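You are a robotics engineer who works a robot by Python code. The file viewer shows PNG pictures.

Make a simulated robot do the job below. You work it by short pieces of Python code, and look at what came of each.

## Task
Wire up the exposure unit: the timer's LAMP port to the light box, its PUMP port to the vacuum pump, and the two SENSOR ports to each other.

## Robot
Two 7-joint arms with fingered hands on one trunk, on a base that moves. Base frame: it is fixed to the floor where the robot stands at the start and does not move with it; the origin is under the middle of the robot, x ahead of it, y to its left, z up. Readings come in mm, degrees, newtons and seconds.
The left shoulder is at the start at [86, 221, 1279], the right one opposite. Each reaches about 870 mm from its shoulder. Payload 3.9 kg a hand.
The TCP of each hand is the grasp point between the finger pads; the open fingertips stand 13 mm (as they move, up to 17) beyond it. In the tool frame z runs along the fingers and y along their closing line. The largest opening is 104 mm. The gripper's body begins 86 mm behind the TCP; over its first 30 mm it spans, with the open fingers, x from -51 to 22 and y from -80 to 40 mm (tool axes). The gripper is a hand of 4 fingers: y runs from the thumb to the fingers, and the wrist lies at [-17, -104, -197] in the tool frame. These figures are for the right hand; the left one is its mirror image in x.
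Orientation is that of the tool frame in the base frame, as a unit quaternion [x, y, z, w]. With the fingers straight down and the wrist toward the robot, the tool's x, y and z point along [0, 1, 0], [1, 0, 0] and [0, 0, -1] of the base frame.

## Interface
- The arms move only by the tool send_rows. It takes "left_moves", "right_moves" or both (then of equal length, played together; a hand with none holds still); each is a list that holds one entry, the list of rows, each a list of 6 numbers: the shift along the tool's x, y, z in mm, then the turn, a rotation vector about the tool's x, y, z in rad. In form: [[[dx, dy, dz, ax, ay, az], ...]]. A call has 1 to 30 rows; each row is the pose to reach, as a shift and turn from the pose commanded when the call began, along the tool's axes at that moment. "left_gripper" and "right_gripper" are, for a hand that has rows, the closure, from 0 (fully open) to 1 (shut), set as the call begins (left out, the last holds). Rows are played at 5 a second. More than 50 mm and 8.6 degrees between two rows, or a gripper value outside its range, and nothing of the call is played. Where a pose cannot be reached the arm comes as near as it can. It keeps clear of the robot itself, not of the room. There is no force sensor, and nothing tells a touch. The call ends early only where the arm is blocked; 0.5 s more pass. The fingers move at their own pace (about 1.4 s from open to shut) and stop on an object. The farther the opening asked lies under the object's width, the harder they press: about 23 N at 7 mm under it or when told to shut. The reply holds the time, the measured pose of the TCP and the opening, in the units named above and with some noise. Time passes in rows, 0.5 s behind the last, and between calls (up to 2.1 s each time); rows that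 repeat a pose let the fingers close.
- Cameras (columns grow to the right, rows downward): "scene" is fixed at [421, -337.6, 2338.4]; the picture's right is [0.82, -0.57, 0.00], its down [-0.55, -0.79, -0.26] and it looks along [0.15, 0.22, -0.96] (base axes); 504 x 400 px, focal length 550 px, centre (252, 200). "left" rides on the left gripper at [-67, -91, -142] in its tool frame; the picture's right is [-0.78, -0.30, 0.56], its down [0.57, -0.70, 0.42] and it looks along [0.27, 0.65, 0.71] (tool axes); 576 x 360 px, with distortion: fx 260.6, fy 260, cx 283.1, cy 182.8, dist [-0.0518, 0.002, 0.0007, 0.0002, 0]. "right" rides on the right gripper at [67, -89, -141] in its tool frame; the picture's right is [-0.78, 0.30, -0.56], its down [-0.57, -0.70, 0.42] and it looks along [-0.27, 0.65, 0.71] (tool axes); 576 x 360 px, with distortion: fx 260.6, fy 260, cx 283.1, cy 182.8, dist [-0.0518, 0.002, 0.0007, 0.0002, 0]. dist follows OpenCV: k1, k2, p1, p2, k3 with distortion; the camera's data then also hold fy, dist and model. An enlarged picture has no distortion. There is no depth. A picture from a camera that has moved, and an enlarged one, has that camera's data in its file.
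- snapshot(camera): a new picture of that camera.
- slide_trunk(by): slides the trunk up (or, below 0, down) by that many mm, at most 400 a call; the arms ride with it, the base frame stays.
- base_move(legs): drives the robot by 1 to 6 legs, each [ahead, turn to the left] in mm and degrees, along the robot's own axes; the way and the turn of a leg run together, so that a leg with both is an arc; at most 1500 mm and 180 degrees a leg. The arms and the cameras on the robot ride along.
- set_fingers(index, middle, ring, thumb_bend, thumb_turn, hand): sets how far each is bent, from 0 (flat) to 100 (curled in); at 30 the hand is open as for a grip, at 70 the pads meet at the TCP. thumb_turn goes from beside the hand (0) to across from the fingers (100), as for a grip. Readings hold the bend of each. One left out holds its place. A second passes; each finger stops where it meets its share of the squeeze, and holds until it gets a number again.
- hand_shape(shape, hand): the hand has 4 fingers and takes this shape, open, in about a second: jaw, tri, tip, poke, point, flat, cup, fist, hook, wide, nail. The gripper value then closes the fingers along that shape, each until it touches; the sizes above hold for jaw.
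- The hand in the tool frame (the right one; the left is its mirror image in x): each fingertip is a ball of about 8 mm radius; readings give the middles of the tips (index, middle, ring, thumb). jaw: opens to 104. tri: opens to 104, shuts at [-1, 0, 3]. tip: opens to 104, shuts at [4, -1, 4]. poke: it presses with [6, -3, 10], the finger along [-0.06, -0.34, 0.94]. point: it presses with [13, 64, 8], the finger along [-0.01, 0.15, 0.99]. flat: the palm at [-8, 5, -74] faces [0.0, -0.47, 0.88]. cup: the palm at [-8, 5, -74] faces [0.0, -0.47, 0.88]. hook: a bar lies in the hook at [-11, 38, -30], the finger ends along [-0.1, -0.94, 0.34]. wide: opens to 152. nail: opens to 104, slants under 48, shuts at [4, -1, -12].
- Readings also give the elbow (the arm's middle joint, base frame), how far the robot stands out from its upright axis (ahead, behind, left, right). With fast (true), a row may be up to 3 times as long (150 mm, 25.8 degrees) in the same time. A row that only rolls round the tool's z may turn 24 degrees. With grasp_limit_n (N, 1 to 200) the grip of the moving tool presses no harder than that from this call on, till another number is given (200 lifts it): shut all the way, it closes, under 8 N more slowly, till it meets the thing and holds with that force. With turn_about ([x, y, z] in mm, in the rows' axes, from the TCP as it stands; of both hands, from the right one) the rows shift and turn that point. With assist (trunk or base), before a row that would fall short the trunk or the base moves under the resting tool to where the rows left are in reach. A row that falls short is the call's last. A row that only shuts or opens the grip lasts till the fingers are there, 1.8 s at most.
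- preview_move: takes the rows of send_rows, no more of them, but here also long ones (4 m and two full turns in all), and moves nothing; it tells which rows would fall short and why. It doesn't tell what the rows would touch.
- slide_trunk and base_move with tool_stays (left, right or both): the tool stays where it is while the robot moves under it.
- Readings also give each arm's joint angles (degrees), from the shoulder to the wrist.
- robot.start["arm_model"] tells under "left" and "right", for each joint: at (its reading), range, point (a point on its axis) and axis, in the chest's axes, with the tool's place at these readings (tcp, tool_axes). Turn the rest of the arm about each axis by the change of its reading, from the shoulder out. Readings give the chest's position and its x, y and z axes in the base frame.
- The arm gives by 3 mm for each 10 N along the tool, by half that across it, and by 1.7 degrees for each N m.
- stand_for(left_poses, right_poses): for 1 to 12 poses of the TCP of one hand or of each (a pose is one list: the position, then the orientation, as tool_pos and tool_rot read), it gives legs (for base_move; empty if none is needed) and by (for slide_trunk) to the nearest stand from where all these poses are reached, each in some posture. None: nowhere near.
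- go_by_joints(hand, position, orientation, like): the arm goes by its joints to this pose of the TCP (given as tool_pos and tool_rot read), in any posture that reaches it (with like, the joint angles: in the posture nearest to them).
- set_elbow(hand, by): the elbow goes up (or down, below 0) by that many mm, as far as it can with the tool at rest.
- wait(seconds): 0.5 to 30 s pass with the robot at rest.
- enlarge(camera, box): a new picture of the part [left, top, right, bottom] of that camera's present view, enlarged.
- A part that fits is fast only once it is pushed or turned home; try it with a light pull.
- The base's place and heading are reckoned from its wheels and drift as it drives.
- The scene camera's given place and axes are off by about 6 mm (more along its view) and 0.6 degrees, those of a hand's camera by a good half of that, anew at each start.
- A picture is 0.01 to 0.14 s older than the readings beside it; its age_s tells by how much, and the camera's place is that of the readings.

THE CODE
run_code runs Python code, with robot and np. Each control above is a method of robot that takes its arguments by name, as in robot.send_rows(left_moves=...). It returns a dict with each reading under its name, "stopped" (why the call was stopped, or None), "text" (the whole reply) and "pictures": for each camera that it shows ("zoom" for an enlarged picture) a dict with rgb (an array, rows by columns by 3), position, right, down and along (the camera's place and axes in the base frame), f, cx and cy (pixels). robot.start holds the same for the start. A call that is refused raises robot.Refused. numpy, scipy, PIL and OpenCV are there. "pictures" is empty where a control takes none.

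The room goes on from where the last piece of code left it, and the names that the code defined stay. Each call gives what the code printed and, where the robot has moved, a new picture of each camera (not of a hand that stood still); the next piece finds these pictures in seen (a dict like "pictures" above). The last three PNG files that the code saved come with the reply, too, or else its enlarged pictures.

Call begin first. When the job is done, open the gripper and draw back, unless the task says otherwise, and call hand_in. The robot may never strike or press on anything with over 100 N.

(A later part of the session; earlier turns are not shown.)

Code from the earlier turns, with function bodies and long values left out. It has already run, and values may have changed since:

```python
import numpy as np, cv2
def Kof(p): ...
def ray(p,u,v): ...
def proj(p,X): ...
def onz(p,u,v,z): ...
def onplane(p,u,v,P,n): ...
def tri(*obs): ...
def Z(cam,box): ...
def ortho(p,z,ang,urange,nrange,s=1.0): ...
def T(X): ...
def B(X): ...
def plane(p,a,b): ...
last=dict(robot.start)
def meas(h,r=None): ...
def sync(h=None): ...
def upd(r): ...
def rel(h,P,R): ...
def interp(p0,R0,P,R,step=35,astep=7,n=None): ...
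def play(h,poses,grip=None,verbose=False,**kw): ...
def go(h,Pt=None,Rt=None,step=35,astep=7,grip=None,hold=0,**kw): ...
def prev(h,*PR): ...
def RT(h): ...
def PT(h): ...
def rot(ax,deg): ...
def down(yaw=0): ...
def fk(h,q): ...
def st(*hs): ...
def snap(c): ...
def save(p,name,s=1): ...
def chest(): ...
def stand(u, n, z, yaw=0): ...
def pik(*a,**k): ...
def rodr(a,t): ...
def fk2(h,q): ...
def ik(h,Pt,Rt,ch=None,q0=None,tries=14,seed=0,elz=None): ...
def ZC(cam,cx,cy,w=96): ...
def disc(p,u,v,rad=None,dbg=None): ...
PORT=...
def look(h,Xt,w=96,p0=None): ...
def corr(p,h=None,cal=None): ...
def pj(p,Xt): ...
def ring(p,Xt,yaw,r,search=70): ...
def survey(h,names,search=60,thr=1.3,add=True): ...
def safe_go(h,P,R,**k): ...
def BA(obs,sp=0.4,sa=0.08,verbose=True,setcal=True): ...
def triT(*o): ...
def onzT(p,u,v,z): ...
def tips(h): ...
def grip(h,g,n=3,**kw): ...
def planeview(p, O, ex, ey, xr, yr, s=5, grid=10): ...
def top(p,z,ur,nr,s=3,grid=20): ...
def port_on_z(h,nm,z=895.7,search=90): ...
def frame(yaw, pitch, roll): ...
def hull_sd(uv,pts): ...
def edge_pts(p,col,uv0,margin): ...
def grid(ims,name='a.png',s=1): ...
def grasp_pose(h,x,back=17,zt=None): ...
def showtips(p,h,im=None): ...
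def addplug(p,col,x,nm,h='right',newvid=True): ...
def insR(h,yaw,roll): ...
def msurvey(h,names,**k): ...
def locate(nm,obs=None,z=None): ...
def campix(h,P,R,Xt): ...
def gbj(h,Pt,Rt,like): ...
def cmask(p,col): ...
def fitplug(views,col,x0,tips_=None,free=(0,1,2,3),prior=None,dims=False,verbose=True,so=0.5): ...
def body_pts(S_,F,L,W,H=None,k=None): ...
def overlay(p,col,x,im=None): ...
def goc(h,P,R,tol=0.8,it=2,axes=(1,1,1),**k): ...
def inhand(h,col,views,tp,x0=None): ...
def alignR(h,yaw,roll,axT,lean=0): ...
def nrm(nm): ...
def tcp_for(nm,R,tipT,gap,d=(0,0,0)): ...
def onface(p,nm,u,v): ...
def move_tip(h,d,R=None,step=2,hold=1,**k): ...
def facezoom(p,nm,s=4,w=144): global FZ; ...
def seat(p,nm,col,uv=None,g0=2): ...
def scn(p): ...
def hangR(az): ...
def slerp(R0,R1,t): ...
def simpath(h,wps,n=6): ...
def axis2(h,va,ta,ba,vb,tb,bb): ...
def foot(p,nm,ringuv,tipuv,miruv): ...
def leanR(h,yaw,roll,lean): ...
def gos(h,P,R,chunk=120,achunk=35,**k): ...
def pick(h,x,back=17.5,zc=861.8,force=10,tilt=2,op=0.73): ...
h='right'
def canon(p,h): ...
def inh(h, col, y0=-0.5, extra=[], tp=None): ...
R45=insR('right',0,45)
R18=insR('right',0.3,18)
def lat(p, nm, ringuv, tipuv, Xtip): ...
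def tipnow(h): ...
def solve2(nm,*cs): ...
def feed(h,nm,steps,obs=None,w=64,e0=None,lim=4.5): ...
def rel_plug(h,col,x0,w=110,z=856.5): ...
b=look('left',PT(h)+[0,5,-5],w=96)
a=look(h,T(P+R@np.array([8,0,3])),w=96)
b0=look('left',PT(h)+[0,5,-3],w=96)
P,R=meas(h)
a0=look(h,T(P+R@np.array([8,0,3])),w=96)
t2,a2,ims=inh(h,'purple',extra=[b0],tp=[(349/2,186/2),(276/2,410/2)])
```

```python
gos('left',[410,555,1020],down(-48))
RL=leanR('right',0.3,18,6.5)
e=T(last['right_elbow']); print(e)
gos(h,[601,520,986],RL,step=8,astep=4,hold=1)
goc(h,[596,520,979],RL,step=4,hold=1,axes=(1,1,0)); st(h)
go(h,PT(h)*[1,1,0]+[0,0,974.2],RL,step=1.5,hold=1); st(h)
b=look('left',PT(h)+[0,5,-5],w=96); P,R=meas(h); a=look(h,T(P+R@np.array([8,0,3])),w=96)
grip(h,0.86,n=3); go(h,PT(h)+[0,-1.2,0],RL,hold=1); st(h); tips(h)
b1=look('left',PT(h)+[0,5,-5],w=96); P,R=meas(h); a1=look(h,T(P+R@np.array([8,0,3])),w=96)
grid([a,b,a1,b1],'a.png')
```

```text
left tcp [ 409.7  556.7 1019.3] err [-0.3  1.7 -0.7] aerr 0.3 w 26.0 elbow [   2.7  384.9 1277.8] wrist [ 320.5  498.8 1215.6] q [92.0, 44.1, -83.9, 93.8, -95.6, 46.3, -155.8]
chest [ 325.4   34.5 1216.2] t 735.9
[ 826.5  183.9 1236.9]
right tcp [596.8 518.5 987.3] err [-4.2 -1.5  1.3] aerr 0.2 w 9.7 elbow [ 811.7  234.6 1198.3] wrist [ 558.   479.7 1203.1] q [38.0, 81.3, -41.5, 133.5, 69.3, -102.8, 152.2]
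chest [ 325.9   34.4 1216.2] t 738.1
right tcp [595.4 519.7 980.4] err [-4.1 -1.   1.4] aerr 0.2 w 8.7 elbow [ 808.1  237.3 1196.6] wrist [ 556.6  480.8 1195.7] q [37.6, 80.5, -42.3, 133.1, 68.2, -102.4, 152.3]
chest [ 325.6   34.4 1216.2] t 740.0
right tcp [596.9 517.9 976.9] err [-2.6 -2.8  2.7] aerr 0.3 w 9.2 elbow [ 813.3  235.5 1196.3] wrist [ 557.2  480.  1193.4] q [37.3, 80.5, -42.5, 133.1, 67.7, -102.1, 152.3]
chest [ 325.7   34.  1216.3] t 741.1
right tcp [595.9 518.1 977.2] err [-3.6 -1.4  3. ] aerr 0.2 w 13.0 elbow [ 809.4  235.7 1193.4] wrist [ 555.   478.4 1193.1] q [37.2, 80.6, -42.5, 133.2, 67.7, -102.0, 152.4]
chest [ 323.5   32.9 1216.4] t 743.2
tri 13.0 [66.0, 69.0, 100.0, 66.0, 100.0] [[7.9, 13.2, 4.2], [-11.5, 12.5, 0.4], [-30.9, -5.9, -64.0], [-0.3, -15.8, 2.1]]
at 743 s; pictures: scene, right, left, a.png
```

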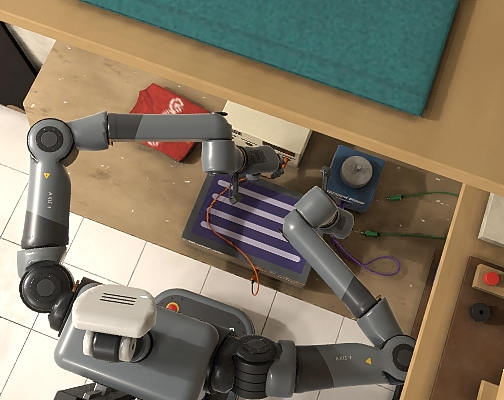

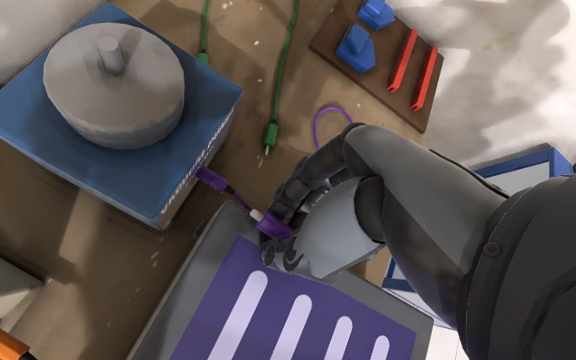

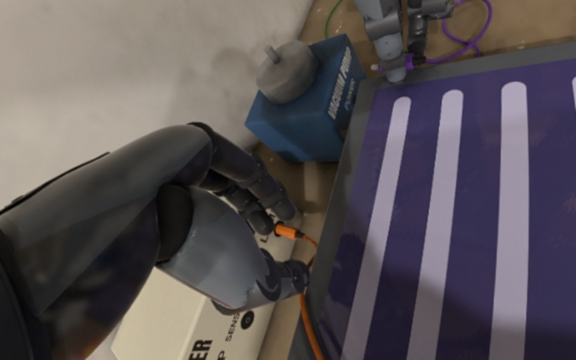

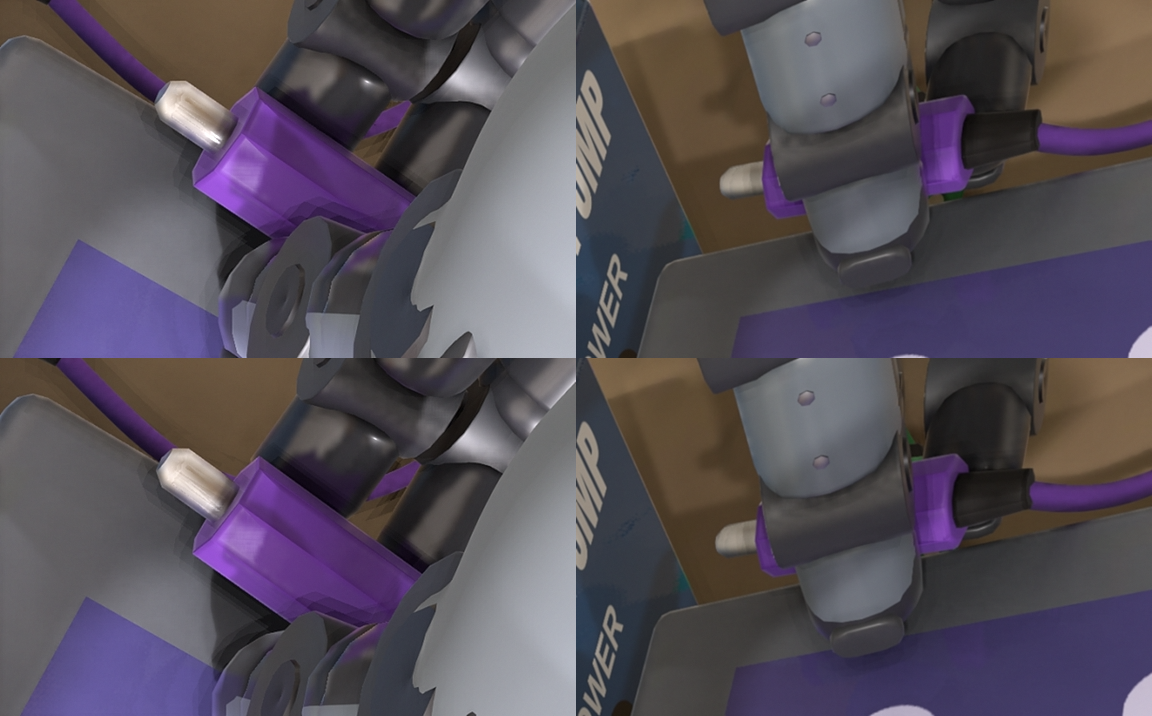

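```python
go(h,PT(h)+[1,0,3],RL,step=1.5,hold=2); st(h); tips(h)
b=look('left',PT(h)+[0,5,-5],w=96); P,R=meas(h); a=look(h,T(P+R@np.array([8,0,3])),w=96)
grid([a,b],'a.png')
```

```text
right tcp [596.7 518.6 976.7] err [-3.8 -1.  -0.5] aerr 0.2 w 17.1 elbow [ 814.   237.9 1195.6] wrist [ 557.4  480.6 1192.8] q [37.2, 80.6, -42.5, 133.1, 67.8, -102.0, 152.3]
chest [ 325.2   34.7 1216.5] t 744.9
tri 17.1 [65.0, 65.0, 97.0, 63.0, 100.0] [[8.4, 14.0, 3.8], [-11.5, 14.6, 3.1], [-29.3, -6.6, -56.9], [-0.5, -16.1, 2.1]]
at 746 s; pictures: scene, a.png
```

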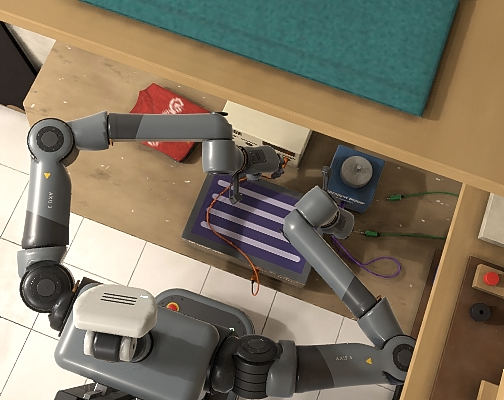

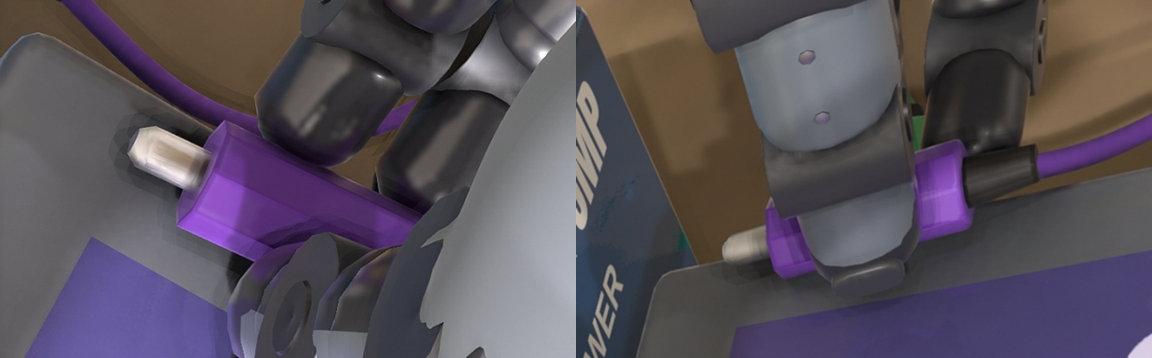

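```python
go(h,PT(h)+[1,0,-2.6],RL,step=1.3,hold=1); st(h); tips(h)
b=look('left',PT(h)+[0,5,-5],w=96); P,R=meas(h); a=look(h,T(P+R@np.array([8,0,3])),w=96)
grip(h,1.0,n=5,grasp_limit_n=5); st(h); tips(h)
grip(h,1.0,n=4,grasp_limit_n=14); st(h); tips(h)
b1=look('left',PT(h)+[0,5,-5],w=96); P,R=meas(h); a1=look(h,T(P+R@np.array([8,0,3])),w=96)
grid([a,b,a1,b1],'a.png')
```

```text
right tcp [598.9 518.9 974.7] err [-2.6 -0.7  0.1] aerr 0.2 w 13.1 elbow [ 811.3  237.6 1193.6] wrist [ 558.3  480.1 1191.8] q [36.9, 80.8, -42.5, 133.1, 67.4, -101.6, 152.1]
chest [ 325.    34.6 1216.5] t 746.9
tri 13.1 [67.0, 65.0, 96.0, 65.0, 100.0] [[7.6, 13.1, 4.9], [-11.8, 14.2, 3.9], [-29.5, -6.8, -55.8], [-0.4, -15.0, 2.9]]
right tcp [598.9 518.9 974.5] err [-2.6 -0.7 -0.1] aerr 0.2 w 12.0 elbow [ 811.3  237.6 1193.6] wrist [ 558.6  480.  1191.1] q [36.8, 80.8, -42.5, 133.1, 67.4, -101.6, 152.1]
chest [ 325.    34.6 1216.5] t 748.1
tri 12.0 [67.0, 66.0, 100.0, 65.0, 100.0] [[8.6, 12.3, 4.7], [-10.9, 13.2, 4.0], [-30.4, -6.2, -62.4], [-0.2, -13.8, 1.6]]
right tcp [598.8 518.9 974.6] err [-2.7 -0.6  0. ] aerr 0.2 w 10.1 elbow [ 811.3  237.6 1193.6] wrist [ 558.5  480.  1191.1] q [36.8, 80.8, -42.5, 133.1, 67.4, -101.6, 152.1]
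chest [ 325.    34.6 1216.5] t 749.0
tri 10.1 [68.0, 67.0, 100.0, 66.0, 100.0] [[7.7, 11.6, 4.4], [-10.5, 13.0, 3.1], [-29.9, -4.7, -64.1], [0.6, -12.7, 3.2]]
at 749 s; pictures: scene, a.png
```

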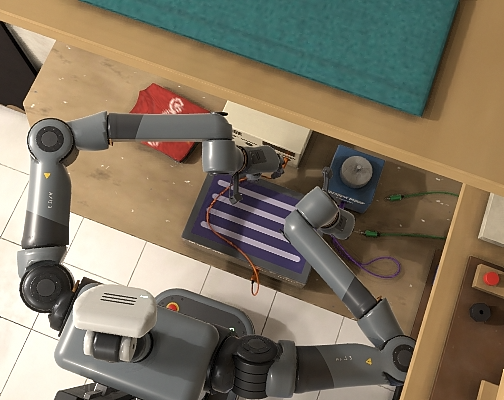

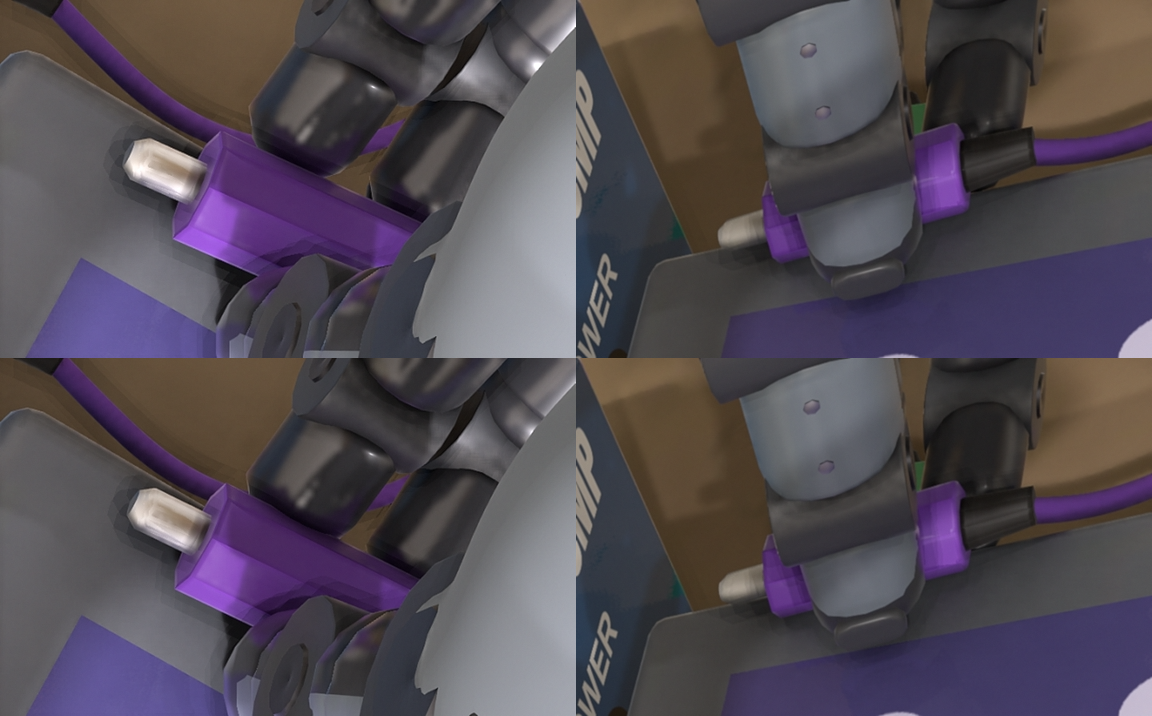

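```python
go(h,PT(h)+[4,0,12],RL,step=4,hold=1)
RL45=leanR('right',0.3,45,6)
go(h,PT(h)+[10,0,3],RL45,step=4,astep=4,hold=1); st(h); tips(h)
gos('left',[470,560,1030],down(-45))
b0=look('left',PT(h)+[0,5,-3],w=96)
P,R=meas(h); a0=look(h,T(P+R@np.array([8,0,3])),w=96)
save(a0,'a.png',2); save(b0,'b.png',2)
```

```text
right tcp [610.7 519.  989. ] err [-4.8 -0.5 -0.6] aerr 0.4 w 9.7 elbow [ 830.5  173.3 1260. ] wrist [ 675.3  482.3 1200.5] q [21.9, 98.5, -26.8, 127.4, 96.9, -71.4, 134.0]
chest [ 325.4   33.9 1216.5] t 752.5
tri 9.7 [68.0, 67.0, 100.0, 66.0, 100.0] [[7.7, 11.6, 4.4], [-10.4, 11.9, 1.6], [-30.8, -4.0, -64.1], [-0.9, -13.6, 2.7]]
left tcp [ 469.   560.3 1029.3] err [-1.   0.3 -0.7] aerr 0.2 w 26.0 elbow [  62.3  402.6 1283.4] wrist [ 384.4  499.6 1225.9] q [95.8, 32.8, -83.4, 84.5, -97.2, 49.5, -149.1]
chest [ 325.    33.7 1216.5] t 754.0
at 754 s; pictures: scene, right, left, a.png, b.png
```

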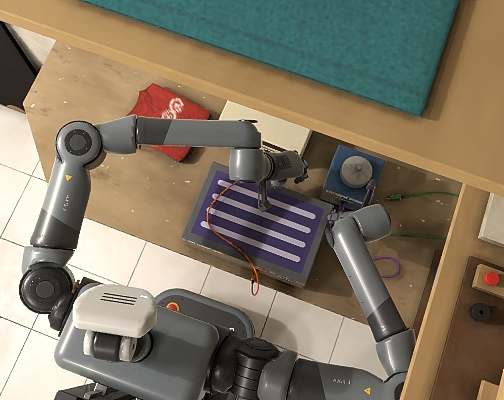

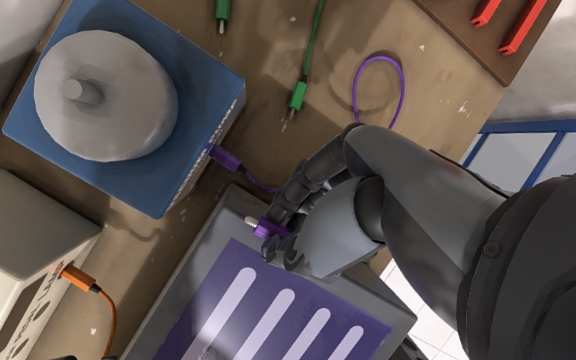

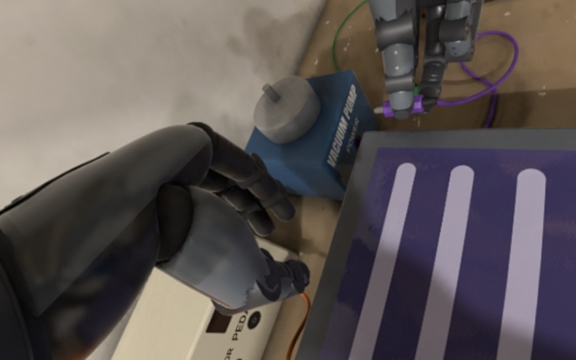

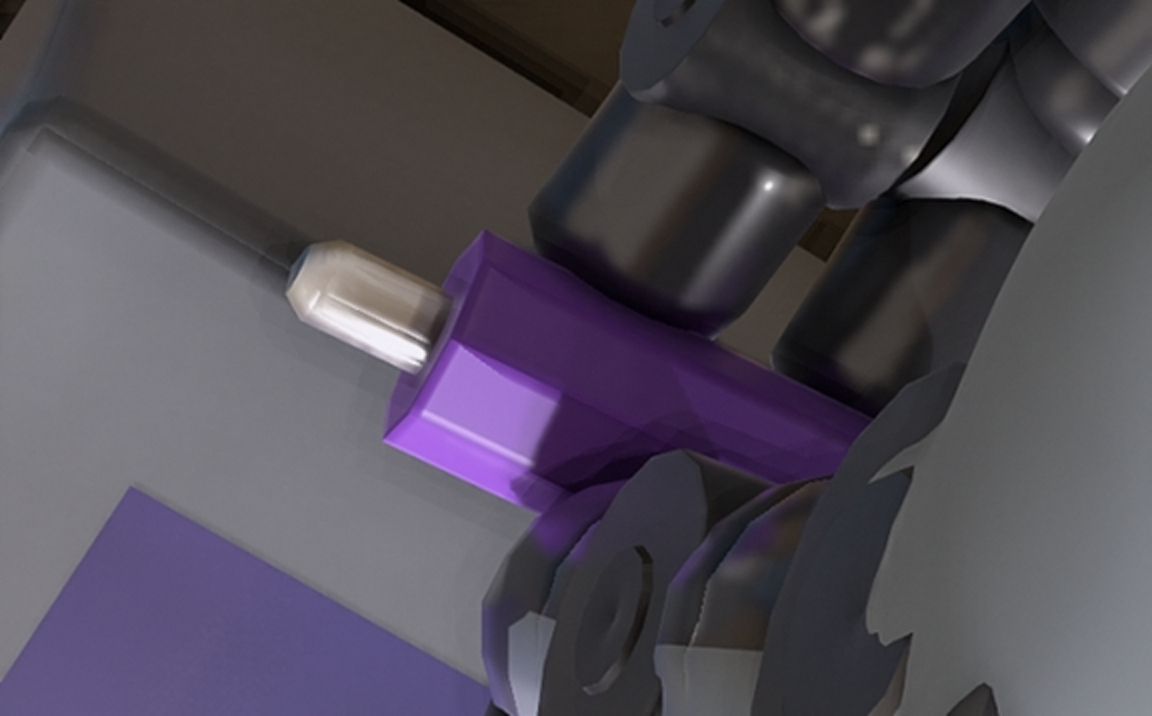

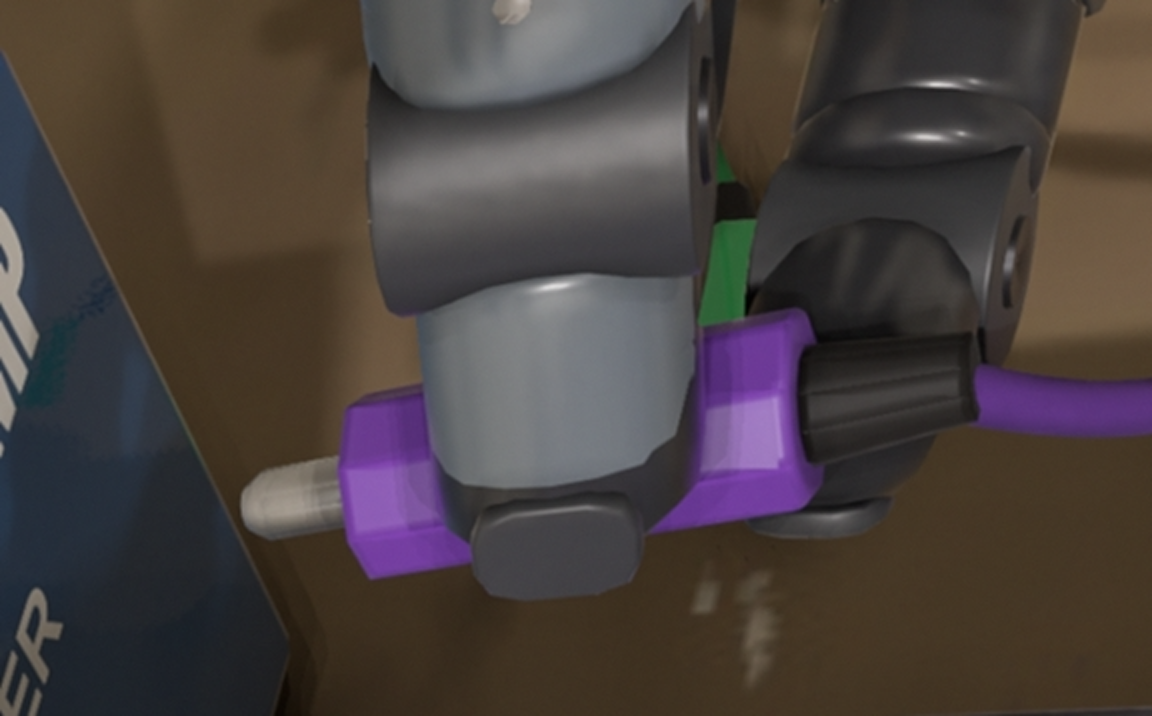

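```python
tipT,axT=axis2(h,a0,(298/2,270/2),(432/2,330/2),b0,(243/2,507/2),(342/2,492/2))
t2,a2,ims=inh(h,'purple',extra=[b0],tp=[(298/2,270/2),(243/2,507/2)]); print(t2,np.round(a2,3).tolist())
upd(robot.set_elbow(hand='right',by=-50.0))
go(h,PT(h)+[-40,0,0],RL45,step=10,hold=1)
grip(h,1.0,n=10,grasp_limit_n=200); st(h); tips(h)
b1=look('left',PT(h)+[0,5,-3],w=96)
P,R=meas(h); a1=look(h,T(P+R@np.array([8,0,3])),w=96)
grid([a0,b0,a1,b1],'a.png')
```

```text
tip [604.5 545.  987.4] [0.7 0.7] axis [-0.107, 0.994, 0.03] cond 0.83 | tool tip [25.6 -3.   8. ] axis [0.984, -0.094, 0.149]
shoulder [16.5 -3.4  5.8] axis [0.983, -0.053, 0.175] at x=0 [ 0.  -2.5  2.8] yaw/pitch [  3.1 -10.1]
[25.6 -3.9  7.4] [0.983, -0.053, 0.175]
right tcp [572.9 519.6 990.9] err [-2.6  0.   1.3] aerr 0.3 w 7.3 elbow [ 826.8  183.9 1189.3] wrist [ 635.6  482.6 1201.6] q [17.7, 84.6, -16.9, 129.9, 88.5, -84.0, 141.4]
chest [ 325.9   34.5 1209.6] t 758.8
tri 7.3 [69.0, 68.0, 100.0, 66.0, 100.0] [[7.9, 10.4, 4.3], [-11.3, 10.8, 3.9], [-30.8, -4.0, -64.1], [-0.6, -13.6, 2.9]]
at 759 s; pictures: scene, right, a.png
```

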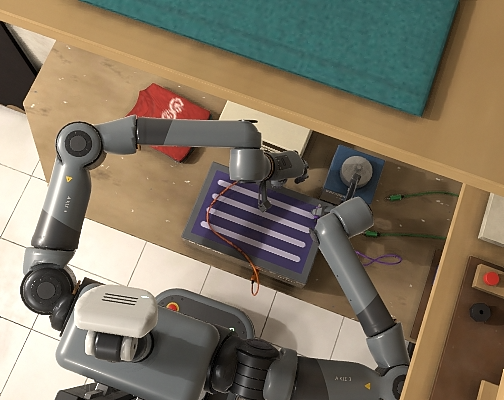

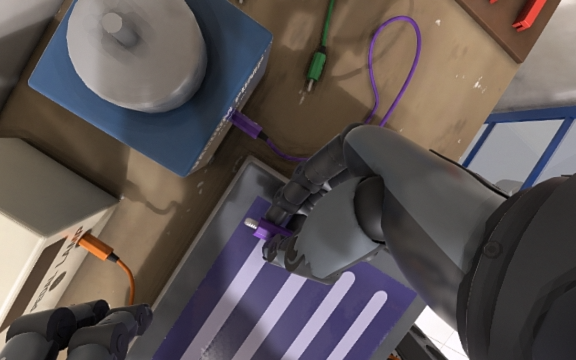

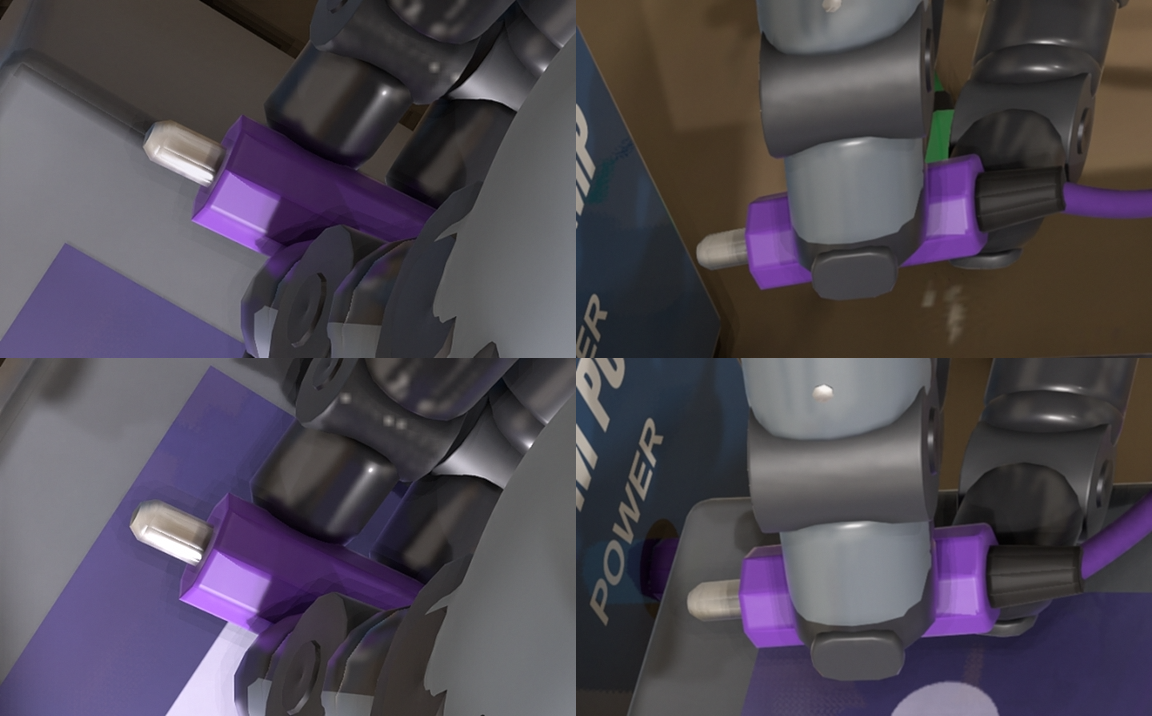

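```python
grip(h,1.0,n=2,grasp_limit_n=16)
tipT=np.array([25.6,-3.4,7.7]); axT=np.array([0.984,-0.07,0.16]); axT/=np.linalg.norm(axT)
for roll in (50,58,65):
    RI=alignR(h,-2,roll,axT); Pg=tcp_for('PUMP',RI,tipT,-9); print(roll,Pg); pik(h,Pg,RI,tries=20)
RI=alignR(h,-2,60,axT); Pg=tcp_for('PUMP',RI,tipT,12)
print(prev(h,([560,560,1030],RI),([300,610,1030],RI),(Pg,RI),(Pg+[0,22,0],RI)))
save(ZC('scene',365,250,110),'a.png',2)
```

```text
50 [271.3 649.2 899.6]
  margin 50 [ 74.  36. -79.  68. -90.  65. -32.] elbow [ 617.  406. 1176.]
  margin 14 [  39.    1.  -26.   83.   27. -101.  145.] elbow [511. 315. 998.]
58 [271.5 649.2 899.1]
  margin 58 [ 78.  40. -89.  71. -75.  52. -38.] elbow [ 634.  404. 1194.]
  margin 54 [ 67.  38. -72.  70. -89.  61. -36.] elbow [ 639.  394. 1150.]
  margin 19 [ 36.   4. -24.  86.  33. -96. 144.] elbow [530. 306. 989.]
  margin 10 [ 102.   37. -116.   92.  115.  -32.  162.] elbow [ 586.  410. 1296.]
65 [271.5 649.2 898.7]
  margin 57 [ 61.  39. -66.  71. -89.  58. -41.] elbow [ 653.  380. 1124.]
  margin 57 [ 75.  43. -90.  72. -68.  45. -44.] elbow [ 649.  397. 1186.]
  margin 24 [ 33.   6. -23.  88.  39. -91. 143.] elbow [543. 298. 982.]
  margin 14 [  97.   41. -112.   93.  115.  -28.  158.] elbow [ 612.  408. 1277.]
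right hand would fall short: row 2, 3, 4 (row 2: the arm would meet the other arm; short by 85.0 mm and 0.0 degrees; the last pose is in reach with the trunk moved by 100.0 mm; with assist the robot looks for a place from which the rows are in reach)
right fingertips at the last pose, as now bent (base frame): [[695.0, 147.0, 888.0], [678.0, 139.0, 887.0], [679.0, 84.0, 933.0], [683.0, 154.0, 909.0]]
at 760 s; pictures: scene, a.png
```

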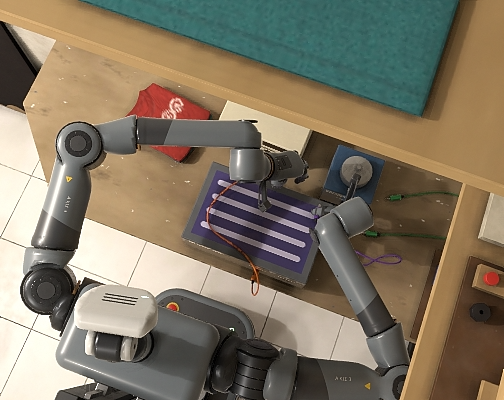

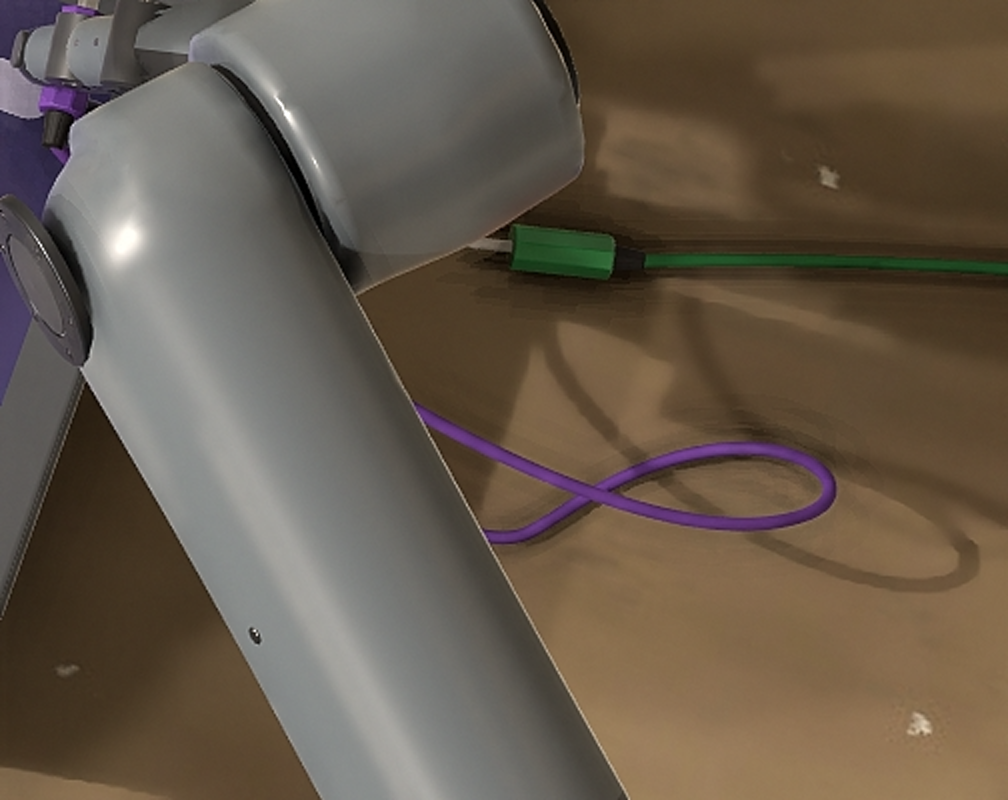

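```python
RHL=rot('u',20)@down(-60)
for P_,R_ in [((110,650,960),down(-30)),((100,640,970),down(-40)),((90,650,960),down(-35)@rot([1,0,0],-10)),((255,742,985),RHL),((312,742,985),RHL),((200,500,1080),down(-40))]:
    print(P_,campix('left',P_,R_,PORT['PUMP']),campix('left',P_,R_,PORT['SENSOR'])[0]); pik('left',P_,R_)
simpath('left',[([400,520,1070],down(-45)),([330,490,1080],down(-60)),([250,480,1080],down(-70))])
```

```text
(110, 650, 960) (array([395., 100.]), array([ 123.,  539., 1102.])) [426.  53.]
  margin 38 [ 30.  46. -23. 106.  53. -73.   8.] elbow [ -87.  259. 1050.]
  margin 36 [ 40.  63. -41. 108.  63. -59.  17.] elbow [-130.  263. 1127.]
  margin 29 [ 27.  26.  -9. 104.  39. -86.  -4.] elbow [-12. 262. 993.]
  margin 10 [ 101.   72. -123.   90.  -53.   21.  162.] elbow [-102.  302. 1317.]
(100, 640, 970) (array([365., 101.]), array([  93.,  528., 1112.])) [383.  59.]
  margin 37 [ 35.  59. -30. 107.  70. -65.  -0.] elbow [-126.  256. 1106.]
  margin 33 [ 28.  38. -13. 105.  55. -82.  -9.] elbow [ -63.  259. 1026.]
  margin 24 [  87.   77. -104.   89.  -54.   31.  148.] elbow [-128.  283. 1281.]
  margin 2 [113. -21. 138. 106. 126.  81.  67.] elbow [ 280.  352. 1258.]
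(90, 650, 960) (array([401., 103.]), array([  80.,  519., 1084.])) [426.  62.]
  margin 36 [ 21.  26.  -2. 107.  45. -79. -15.] elbow [-17. 234. 978.]
  margin 36 [ 21.  39. -11. 108.  54. -69.  -8.] elbow [ -72.  226. 1011.]
  margin 34 [ 33.  69. -38. 110.  69. -44.   7.] elbow [-152.  228. 1136.]
  margin 33 [  88.   80. -114.   95.  -33.   13.  129.] elbow [-137.  268. 1285.]
(255, 742, 985) (array([463., 233.]), array([ 211.,  597., 1083.])) [453. 156.]
  margin 56 [ 51.  36. -41.  88.  58. -54. -20.] elbow [ -22.  343. 1088.]
  margin 45 [ 45.  22. -25.  86.  47. -65. -29.] elbow [  29.  333. 1041.]
  margin 18 [ 105.   47. -129.   86.   34.    6.   61.] elbow [  -3.  373. 1320.]
  margin 3 [ 120.   30. -144.   71. -141.  -18.  -99.] elbow [  96.  376. 1370.]
(312, 742, 985) (array([481., 334.]), array([ 268.,  597., 1083.])) [467. 233.]
  margin 54 [ 56.  31. -46.  85.  54. -53. -13.] elbow [   8.  361. 1094.]
  margin 43 [ 49.  20. -32.  84.  44. -62. -22.] elbow [  48.  347. 1052.]
  margin 20 [ 105.   40. -127.   80.   19.    5.   81.] elbow [  29.  387. 1312.]
  margin 3 [ 121.   22. -144.   68. -140.  -16.  -94.] elbow [ 137.  377. 1366.]
(200, 500, 1080) (array([287., 196.]), array([ 193.,  388., 1222.])) [301. 167.]
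  margin 3 [ 40.  72. -27. 141.  73. -73.  31.] elbow [-155.  239. 1167.]
  margin 3 [  63.   85.  -50.  121.  -87.   57. -169.] elbow [-160.  234. 1256.]
[ 400  520 1070] m 25 [  99.   50.  -83.  103.  -93.   51. -147.] elbow [ -13.  370. 1316.] wrist [ 314.  458. 1267.]
fail [330, 490, 1080] 6
at 760 s; pictures: none, as the robot has not moved
```

```python
gos('left',[390,530,1070],down(-45))
s=ik('left',[230,610,1080],down(-45),q0=[45,55,-35,105,65,-65,0],tries=1); print(s)
gbj('left',[230,610,1080],down(-45),s[0][1])
gos('left',[110,640,1060],down(-38)); gos('left',[100,640,975],down(-38),hold=1)
pl=snap('left'); print(pj(pl,PORT['PUMP']))
```

```text
left tcp [ 389.8  530.5 1069.2] err [-0.2  0.5 -0.8] aerr 0.2 w 26.0 elbow [ -22.6  367.8 1309.5] wrist [ 304.8  468.9 1266.5] q [97.4, 51.3, -81.7, 101.8, -92.4, 51.5, -150.6]
chest [ 325.6   34.3 1209.6] t 761.3
[(np.float64(28.22780433936991), array([ 63.4,  63.2, -49.4, 115.8,  78.4, -65.5,  18.9]), array([-108.8,  314.2, 1200.9]))]
left tcp [ 229.8  610.1 1079.8] err [0. 0. 0.] aerr 0.0 w 25.9 elbow [-109.2  314.2 1198.8] wrist [ 144.8  546.7 1276.3] q [61.6, 62.1, -48.0, 115.9, 76.7, -66.3, 19.1]
chest [ 325.3   33.7 1213.8] t 766.3
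left tcp [ 109.7  642.5 1060.9] err [-0.3  2.5  0.9] aerr 0.6 w 25.9 elbow [-144.6  268.2 1198.8] wrist [  32.9  570.2 1256.3] q [53.3, 72.0, -42.7, 109.7, 83.1, -62.1, 7.5]
chest [ 326.4   34.9 1213.6] t 768.3
left tcp [101.2 641.9 974.3] err [ 1.2  1.9 -0.7] aerr 0.6 w 25.9 elbow [-146.3  257.7 1170.8] wrist [  22.5  569.2 1171.1] q [46.7, 70.5, -47.7, 108.4, 77.1, -53.2, 5.8]
chest [ 325.5   33.7 1212. ] t 769.7
[370.  103.1]
at 770 s; pictures: scene, left
```

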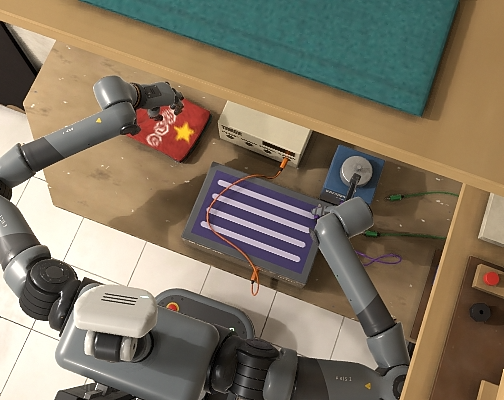

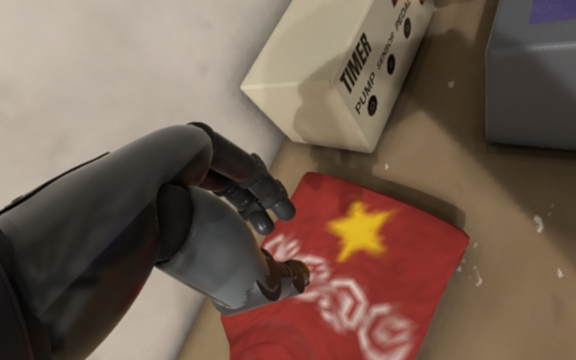

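```python
for roll in (58,65):
    RI=alignR(h,-2,roll,axT); Pg=tcp_for('PUMP',RI,tipT,12)
    print(prev(h,([520,540,1050],RI),([300,600,1040],RI),(Pg,RI),(Pg+[0,24,0],RI)).split('\n')[0])
    simpath(h,[([520,540,1050],RI),([400,570,1050],RI),([300,600,1040],RI),(Pg,RI),(Pg+[0,24,0],RI)])
```

```text
every row is in reach
[ 520  540 1050] m 15 [ 60.  98. -56. 129. 111. -65. 147.] elbow [ 816.  203. 1286.] wrist [ 625.  496. 1242.]
[ 400  570 1050] m 8 [ 92.  79. -87. 125. 106. -58. 164.] elbow [ 765.  297. 1310.] wrist [ 505.  526. 1242.]
[ 300  600 1040] m 3 [ 110.   58. -105.  112.  113.  -46.  169.] elbow [ 667.  358. 1360.] wrist [ 405.  556. 1232.]
[270.7 628.2 899.1] m 11 [ 109.   33. -124.   96.  123.  -24.  161.] elbow [ 563.  404. 1328.] wrist [ 376.  584. 1091.]
[270.7 652.2 899.1] m 14 [ 46.  25. -45.  89.  57. -82. 158.] elbow [ 609.  348. 1045.] wrist [ 376.  608. 1091.]
every row is in reach
[ 520  540 1050] m 17 [ 47.  99. -44. 127. 117. -61. 141.] elbow [ 821.  192. 1276.] wrist [ 648.  495. 1228.]
[ 400  570 1050] m 13 [ 88.  82. -84. 125. 109. -52. 159.] elbow [ 775.  285. 1301.] wrist [ 528.  525. 1228.]
[ 300  600 1040] m 7 [ 108.   61. -105.  114.  115.  -39.  165.] elbow [ 683.  353. 1352.] wrist [ 428.  555. 1218.]
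[270.8 628.2 898.7] m 15 [ 104.   38. -121.   97.  123.  -20.  157.] elbow [ 591.  405. 1311.] wrist [ 398.  583. 1076.]
[270.8 652.2 898.7] m 10 [  86.   43. -100.   93.  102.  -36.  162.] elbow [ 637.  404. 1238.] wrist [ 398.  607. 1076.]
at 770 s; pictures: scene
```

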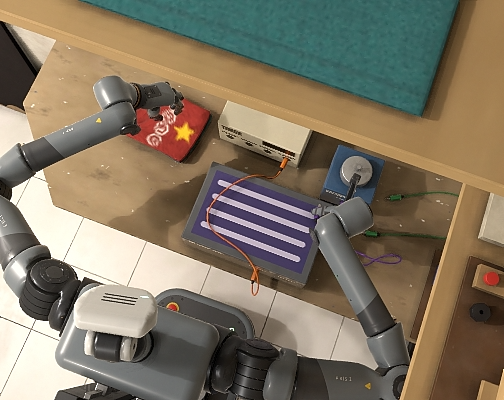

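```python
q0=np.array(last['right_joint angles']); res=[]
for roll in (60,70,80,90):
    for yaw in (-40,-25,-10,0):
        for pitch in (0,15,30):
            Rr=rot('z',yaw)@rot('u',pitch)@alignR(h,0,roll,axT)
            s=ik(h,[480,580,1080],Rr,q0=[60,80,-60,115,110,-40,150],tries=1,elz=1240)
            if s: res.append((abs(s[0][1][5]),roll,yaw,pitch,s[0][0],np.round(s[0][1]),np.round(s[0][2])))
res.sort(key=lambda r:r[0])
for r_ in res[:14]: print(r_)
```

```text
(np.float64(19.719690586271884), 90, -10, 30, np.float64(12.354959099615058), array([ 16.,  96., -24., 132., 112., -20., 125.]), array([ 831.,  168., 1240.]))
(np.float64(25.32362278026447), 90, -25, 0, np.float64(9.512281297221904), array([ 47., 102., -52., 134., 116., -25., 160.]), array([ 822.,  179., 1285.]))
(np.float64(30.43152649627134), 80, -10, 30, np.float64(7.74282113293981), array([  8.,  91., -16., 136.,  79., -30., 152.]), array([ 833.,  161., 1212.]))
(np.float64(30.83642698528409), 80, 0, 30, np.float64(14.207830132021883), array([ 22.,  95., -26., 130., 109., -31., 123.]), array([ 829.,  178., 1240.]))
(np.float64(34.43435961991685), 90, -10, 15, np.float64(16.819994878342158), array([ 21.,  93., -23., 127., 120., -34., 131.]), array([ 829.,  179., 1231.]))
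(np.float64(34.55387490020056), 90, -25, 30, np.float64(2.834733512366796), array([ -3.,  73., -10., 139.,  52., -35., 169.]), array([ 821.,  134., 1120.]))
(np.float64(36.15468199485305), 90, 0, 30, np.float64(21.50067699434433), array([ 17.,  87., -19., 122., 125., -36., 105.]), array([ 829.,  180., 1201.]))
(np.float64(36.628057927626095), 80, -10, 15, np.float64(12.342230632717104), array([ 34.,  97., -35., 132., 107., -37., 146.]), array([ 825.,  185., 1259.]))
(np.float64(37.18451764129398), 70, 0, 30, np.float64(9.121516415129975), array([ 21.,  94., -24., 135.,  86., -37., 144.]), array([ 830.,  177., 1235.]))
(np.float64(46.39753748972901), 70, -10, 30, np.float64(4.837368041565071), array([ 11.,  85., -16., 139.,  65., -46., 163.]), array([ 830.,  171., 1185.]))
(np.float64(47.152053846751585), 90, -10, 0, np.float64(22.714859396207714), array([ 30.,  90., -28., 121., 128., -47., 137.]), array([ 825.,  198., 1228.]))
(np.float64(47.16275713895033), 80, 0, 15, np.float64(20.172634569544314), array([ 33.,  91., -30., 124., 117., -47., 129.]), array([ 824.,  200., 1234.]))
(np.float64(47.64245572143902), 90, 0, 15, np.float64(25.41477185208909), array([ 26.,  87., -24., 119., 128., -48., 117.]), array([ 825.,  198., 1207.]))
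(np.float64(48.936515851745156), 70, -10, 15, np.float64(10.15421108497651), array([ 34.,  93., -31., 134.,  93., -49., 159.]), array([ 825.,  196., 1244.]))
at 770 s; pictures: none, as the robot has not moved
```

```python
def scan_q7(P,Rr,dz=0,q0=[100,40,-115,95,118,-25,158]):
    c,C=chest(); ch=(c+[0,0,dz],C); out=[]; q=np.array(q0,float)
    for elz in (1330,1280,1230,1180,1130,1080):
        s=ik(h,P,Rr,ch=ch,q0=q,tries=1,elz=elz+dz)
        if s: q=s[0][1]; out.append('%d:%d/%d/%d'%(s[0][2][2],q[4],q[5],q[6]))
    return out
for dz in (-70,0,70):
    for roll in (60,68,75):
        RI=alignR(h,-2,roll,axT); print(dz,roll,scan_q7(tcp_for('PUMP',RI,tipT,-5),RI,dz))
print([k for k in last if 'stand' in k or 'out' in k], last['text'][-900:])
```

```text
-70 60 ['1253:115/-37/162', '1208:102/-46/167', '1150:91/-57/169', '1092:81/-67/168', '1037:71/-78/165', '988:60/-88/161']
-70 68 ['1244:121/-30/155', '1213:109/-36/161', '1157:96/-46/165', '1096:86/-57/165', '1038:76/-68/163', '984:65/-80/159']
-70 75 ['1226:125/-27/148', '1206:117/-30/153', '1165:105/-36/158', '1105:92/-47/161', '1043:82/-59/160', '986:71/-71/157']
0 60 ['1307:121/-27/158', '1275:107/-33/165', '1206:89/-47/168', '1147:79/-58/167', '1091:68/-69/163', '1039:57/-80/157']
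0 68 ['1288:125/-22/150', '1273:116/-25/155', '1223:99/-35/162', '1157:85/-47/163', '1098:75/-59/160', '1042:64/-71/156']
0 75 ['1261:127/-21/142', '1251:121/-22/146', '1228:111/-26/151', '1172:95/-37/157', '1109:83/-49/156', '1050:71/-62/153']
70 60 ['1336:125/-21/153', '1330:119/-22/157', '1281:96/-33/166', '1205:79/-49/165', '1150:68/-60/161', '1096:55/-71/154']
70 68 ['1312:127/-19/145', '1306:122/-19/148', '1292:113/-22/153', '1225:90/-36/159', '1162:76/-49/157', '1106:64/-61/152']
70 75 ['1281:129/-19/135', '1275:124/-20/138', '1266:118/-21/142', '1241:106/-25/148', '1181:89/-37/151', '1120:75/-51/148']
['stands out', "right joints allow a turn about the tool's z of", 'right hand out of reach, approached as far as the arm can', "left joints allow a turn about the tool's z of"] 0.0, 100.0]
left_fingertips: [[-9.1, 22.7, 4.0], [11.3, 21.9, 4.2], [29.0, -6.8, -53.4], [0.1, -22.9, 2.9]]
left_joint angles: [46.7, 70.5, -47.7, 108.4, 77.1, -53.2, 5.8]
left_elbow: [130.0, 266.3, 1170.8]
right_tool_pos: [750.7, -179.7, 991.8]
right_tool_rot: [0.887, 0.257, -0.069, -0.378]
right_gripper_width: 7.6
right_shape: tri
right_bend: [68.0, 68.0, 100.0, 66.0, 100.0]
right_fingertips: [[7.9, 10.4, 4.3], [-11.3, 10.8, 3.9], [-30.8, -4.0, -64.1], [0.4, -13.5, 3.6]]
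right_joint angles: [17.8, 84.9, -17.5, 129.9, 88.3, -83.4, 141.4]
right_elbow: [620.9, -577.0, 1193.0]
left joints allow a turn about the tool's z of: [170.0, -160.0]
trunk travel left (down, up): [-667.0, 273.0]
robot x, y, heading: [210.5, -250.7, 36.0]
stands out: [673.0, 235.0, 536.0, 576.0]
chest position: [211.7, -249.5, 1212.0]
chest axes: [[0.8103, 0.586, 0.0], [-0.586, 0.8103, 0.0001], [0.0001, -0.0001, 1.0]]
at 770 s; pictures: none, as the robot has not moved
```

```python
RI=alignR(h,-2,68,axT)
gos(h,[540,530,1040],RI,step=15,astep=5); s0=snap('scene')
gos(h,[450,540,1045],RI,step=15); s1=ZC('scene',310,225,170); tips(h)
save(s1,'a.png',2)
```

```text
right tcp [ 537.6  529.1 1038.6] err [-2.4 -0.9 -1.4] aerr 0.4 w 7.5 elbow [ 826.8  169.6 1176. ] wrist [ 673.1  483.2 1209.7] q [9.0, 81.8, -2.8, 126.2, 106.1, -74.8, 142.3]
chest [ 325.3   33.8 1212. ] t 771.2
right tcp [ 446.8  539.6 1045.6] err [-3.2 -0.4  0.6] aerr 0.2 w 7.7 elbow [ 806.2  228.  1150.9] wrist [ 584.   493.9 1216.1] q [27.1, 72.7, -19.6, 129.8, 95.9, -75.7, 157.3]
chest [ 325.5   33.7 1212. ] t 773.2
tri 7.7 [68.0, 68.0, 100.0, 66.0, 100.0] [[7.9, 10.4, 4.3], [-11.3, 10.8, 3.9], [-30.8, -4.0, -64.1], [0.4, -13.5, 3.6]]
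at 773 s; pictures: scene, right, a.png
```

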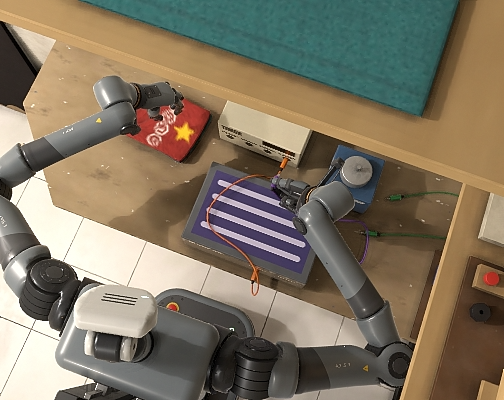

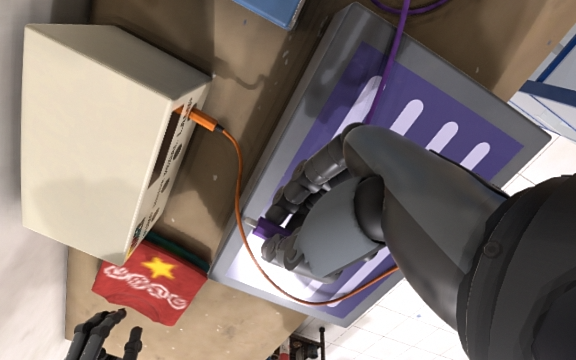

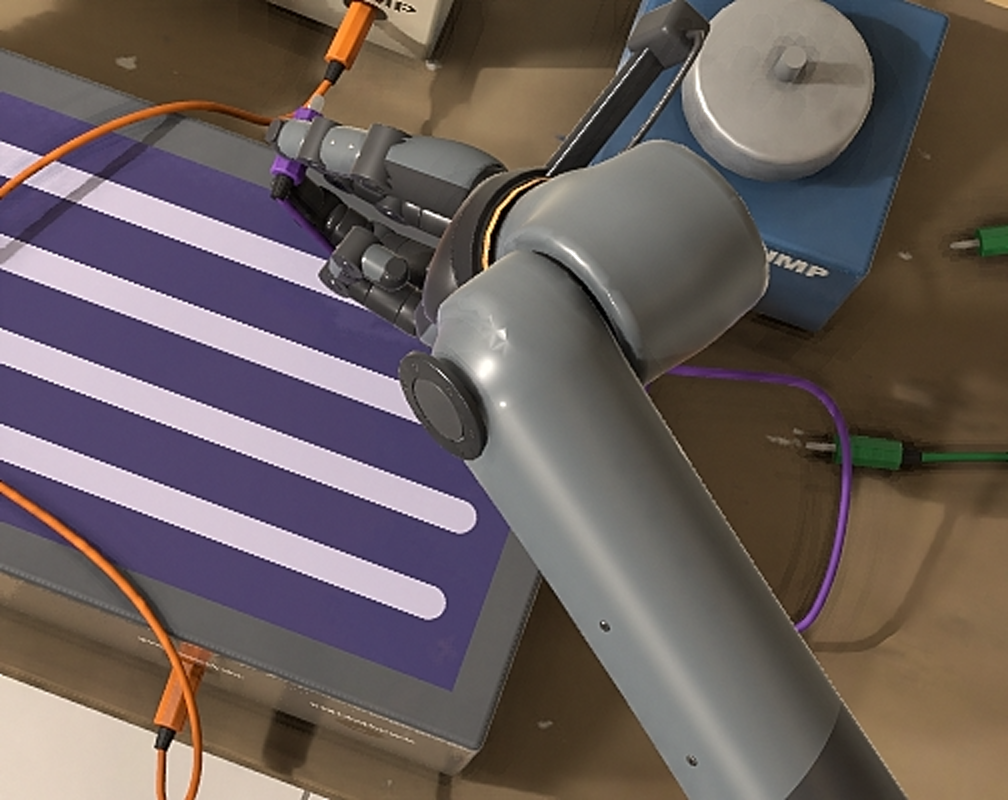

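```python
upd(robot.set_elbow(hand='right',by=50.0))
gos(h,[370,555,1030],RI,step=12); s1=ZC('scene',330,225,130)
gos(h,[310,565,1015],RI,step=10); s2=ZC('scene',330,225,130); tips(h)
grid([s1,s2],'a.png',1)
```

```text
right tcp [ 367.5  553.1 1028.5] err [-2.5 -1.9 -1.5] aerr 0.3 w 7.7 elbow [ 773.4  289.  1157.9] wrist [ 502.3  507.5 1200.5] q [44.7, 66.7, -41.5, 127.8, 88.0, -69.0, 167.8]
chest [ 324.9   33.9 1213.5] t 776.0
right tcp [ 306.5  563.5 1014.6] err [-3.5 -1.5 -0.4] aerr 0.2 w 7.7 elbow [ 725.2  321.7 1112.8] wrist [ 442.5  519.2 1185.9] q [45.6, 51.6, -43.6, 122.4, 76.9, -74.6, 172.7]
chest [ 324.6   34.3 1213.2] t 778.4
tri 7.7 [68.0, 68.0, 100.0, 66.0, 100.0] [[7.9, 10.4, 4.3], [-11.3, 10.8, 3.9], [-30.8, -4.0, -64.1], [0.4, -13.5, 3.6]]
at 778 s; pictures: scene, right, a.png
```

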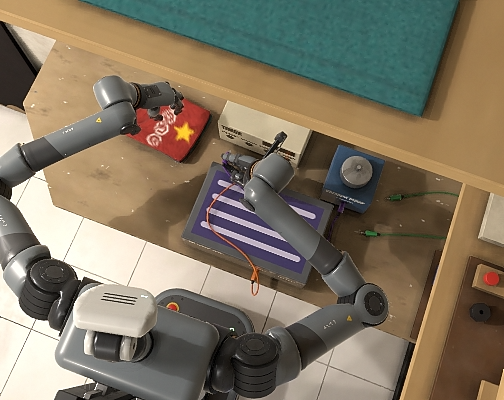

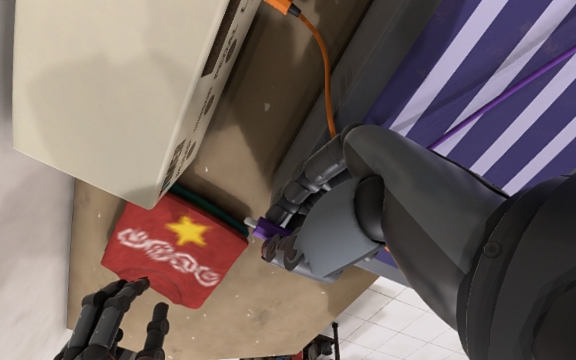

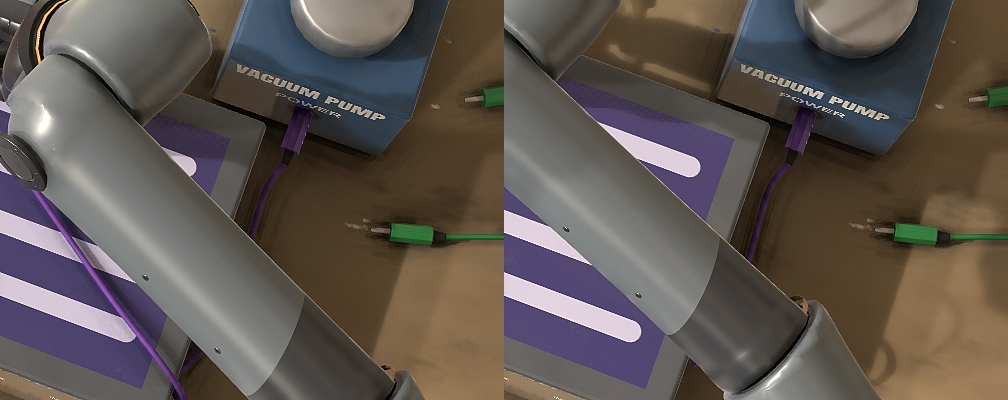

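```python
print(scan_q7(PT(h),RI,0,q0=[100,55,-100,112,115,-39,165]))
upd(robot.set_elbow(hand='right',by=170.0)); st(h)
save(ZC('scene',330,240,130),'a.png',2)
```

```text
['1331:104/-34/171', '1062:70/-84/169']
right tcp [ 306.6  563.3 1014.6] err [-3.4 -1.7 -0.4] aerr 0.3 w 7.7 elbow [ 725.2  321.7 1112.8] wrist [ 442.1  518.5 1184.8] q [45.5, 51.6, -43.7, 122.5, 76.9, -74.5, 172.7]
chest [ 324.6   34.2 1213.2] t 778.8
at 779 s; pictures: scene, a.png
```

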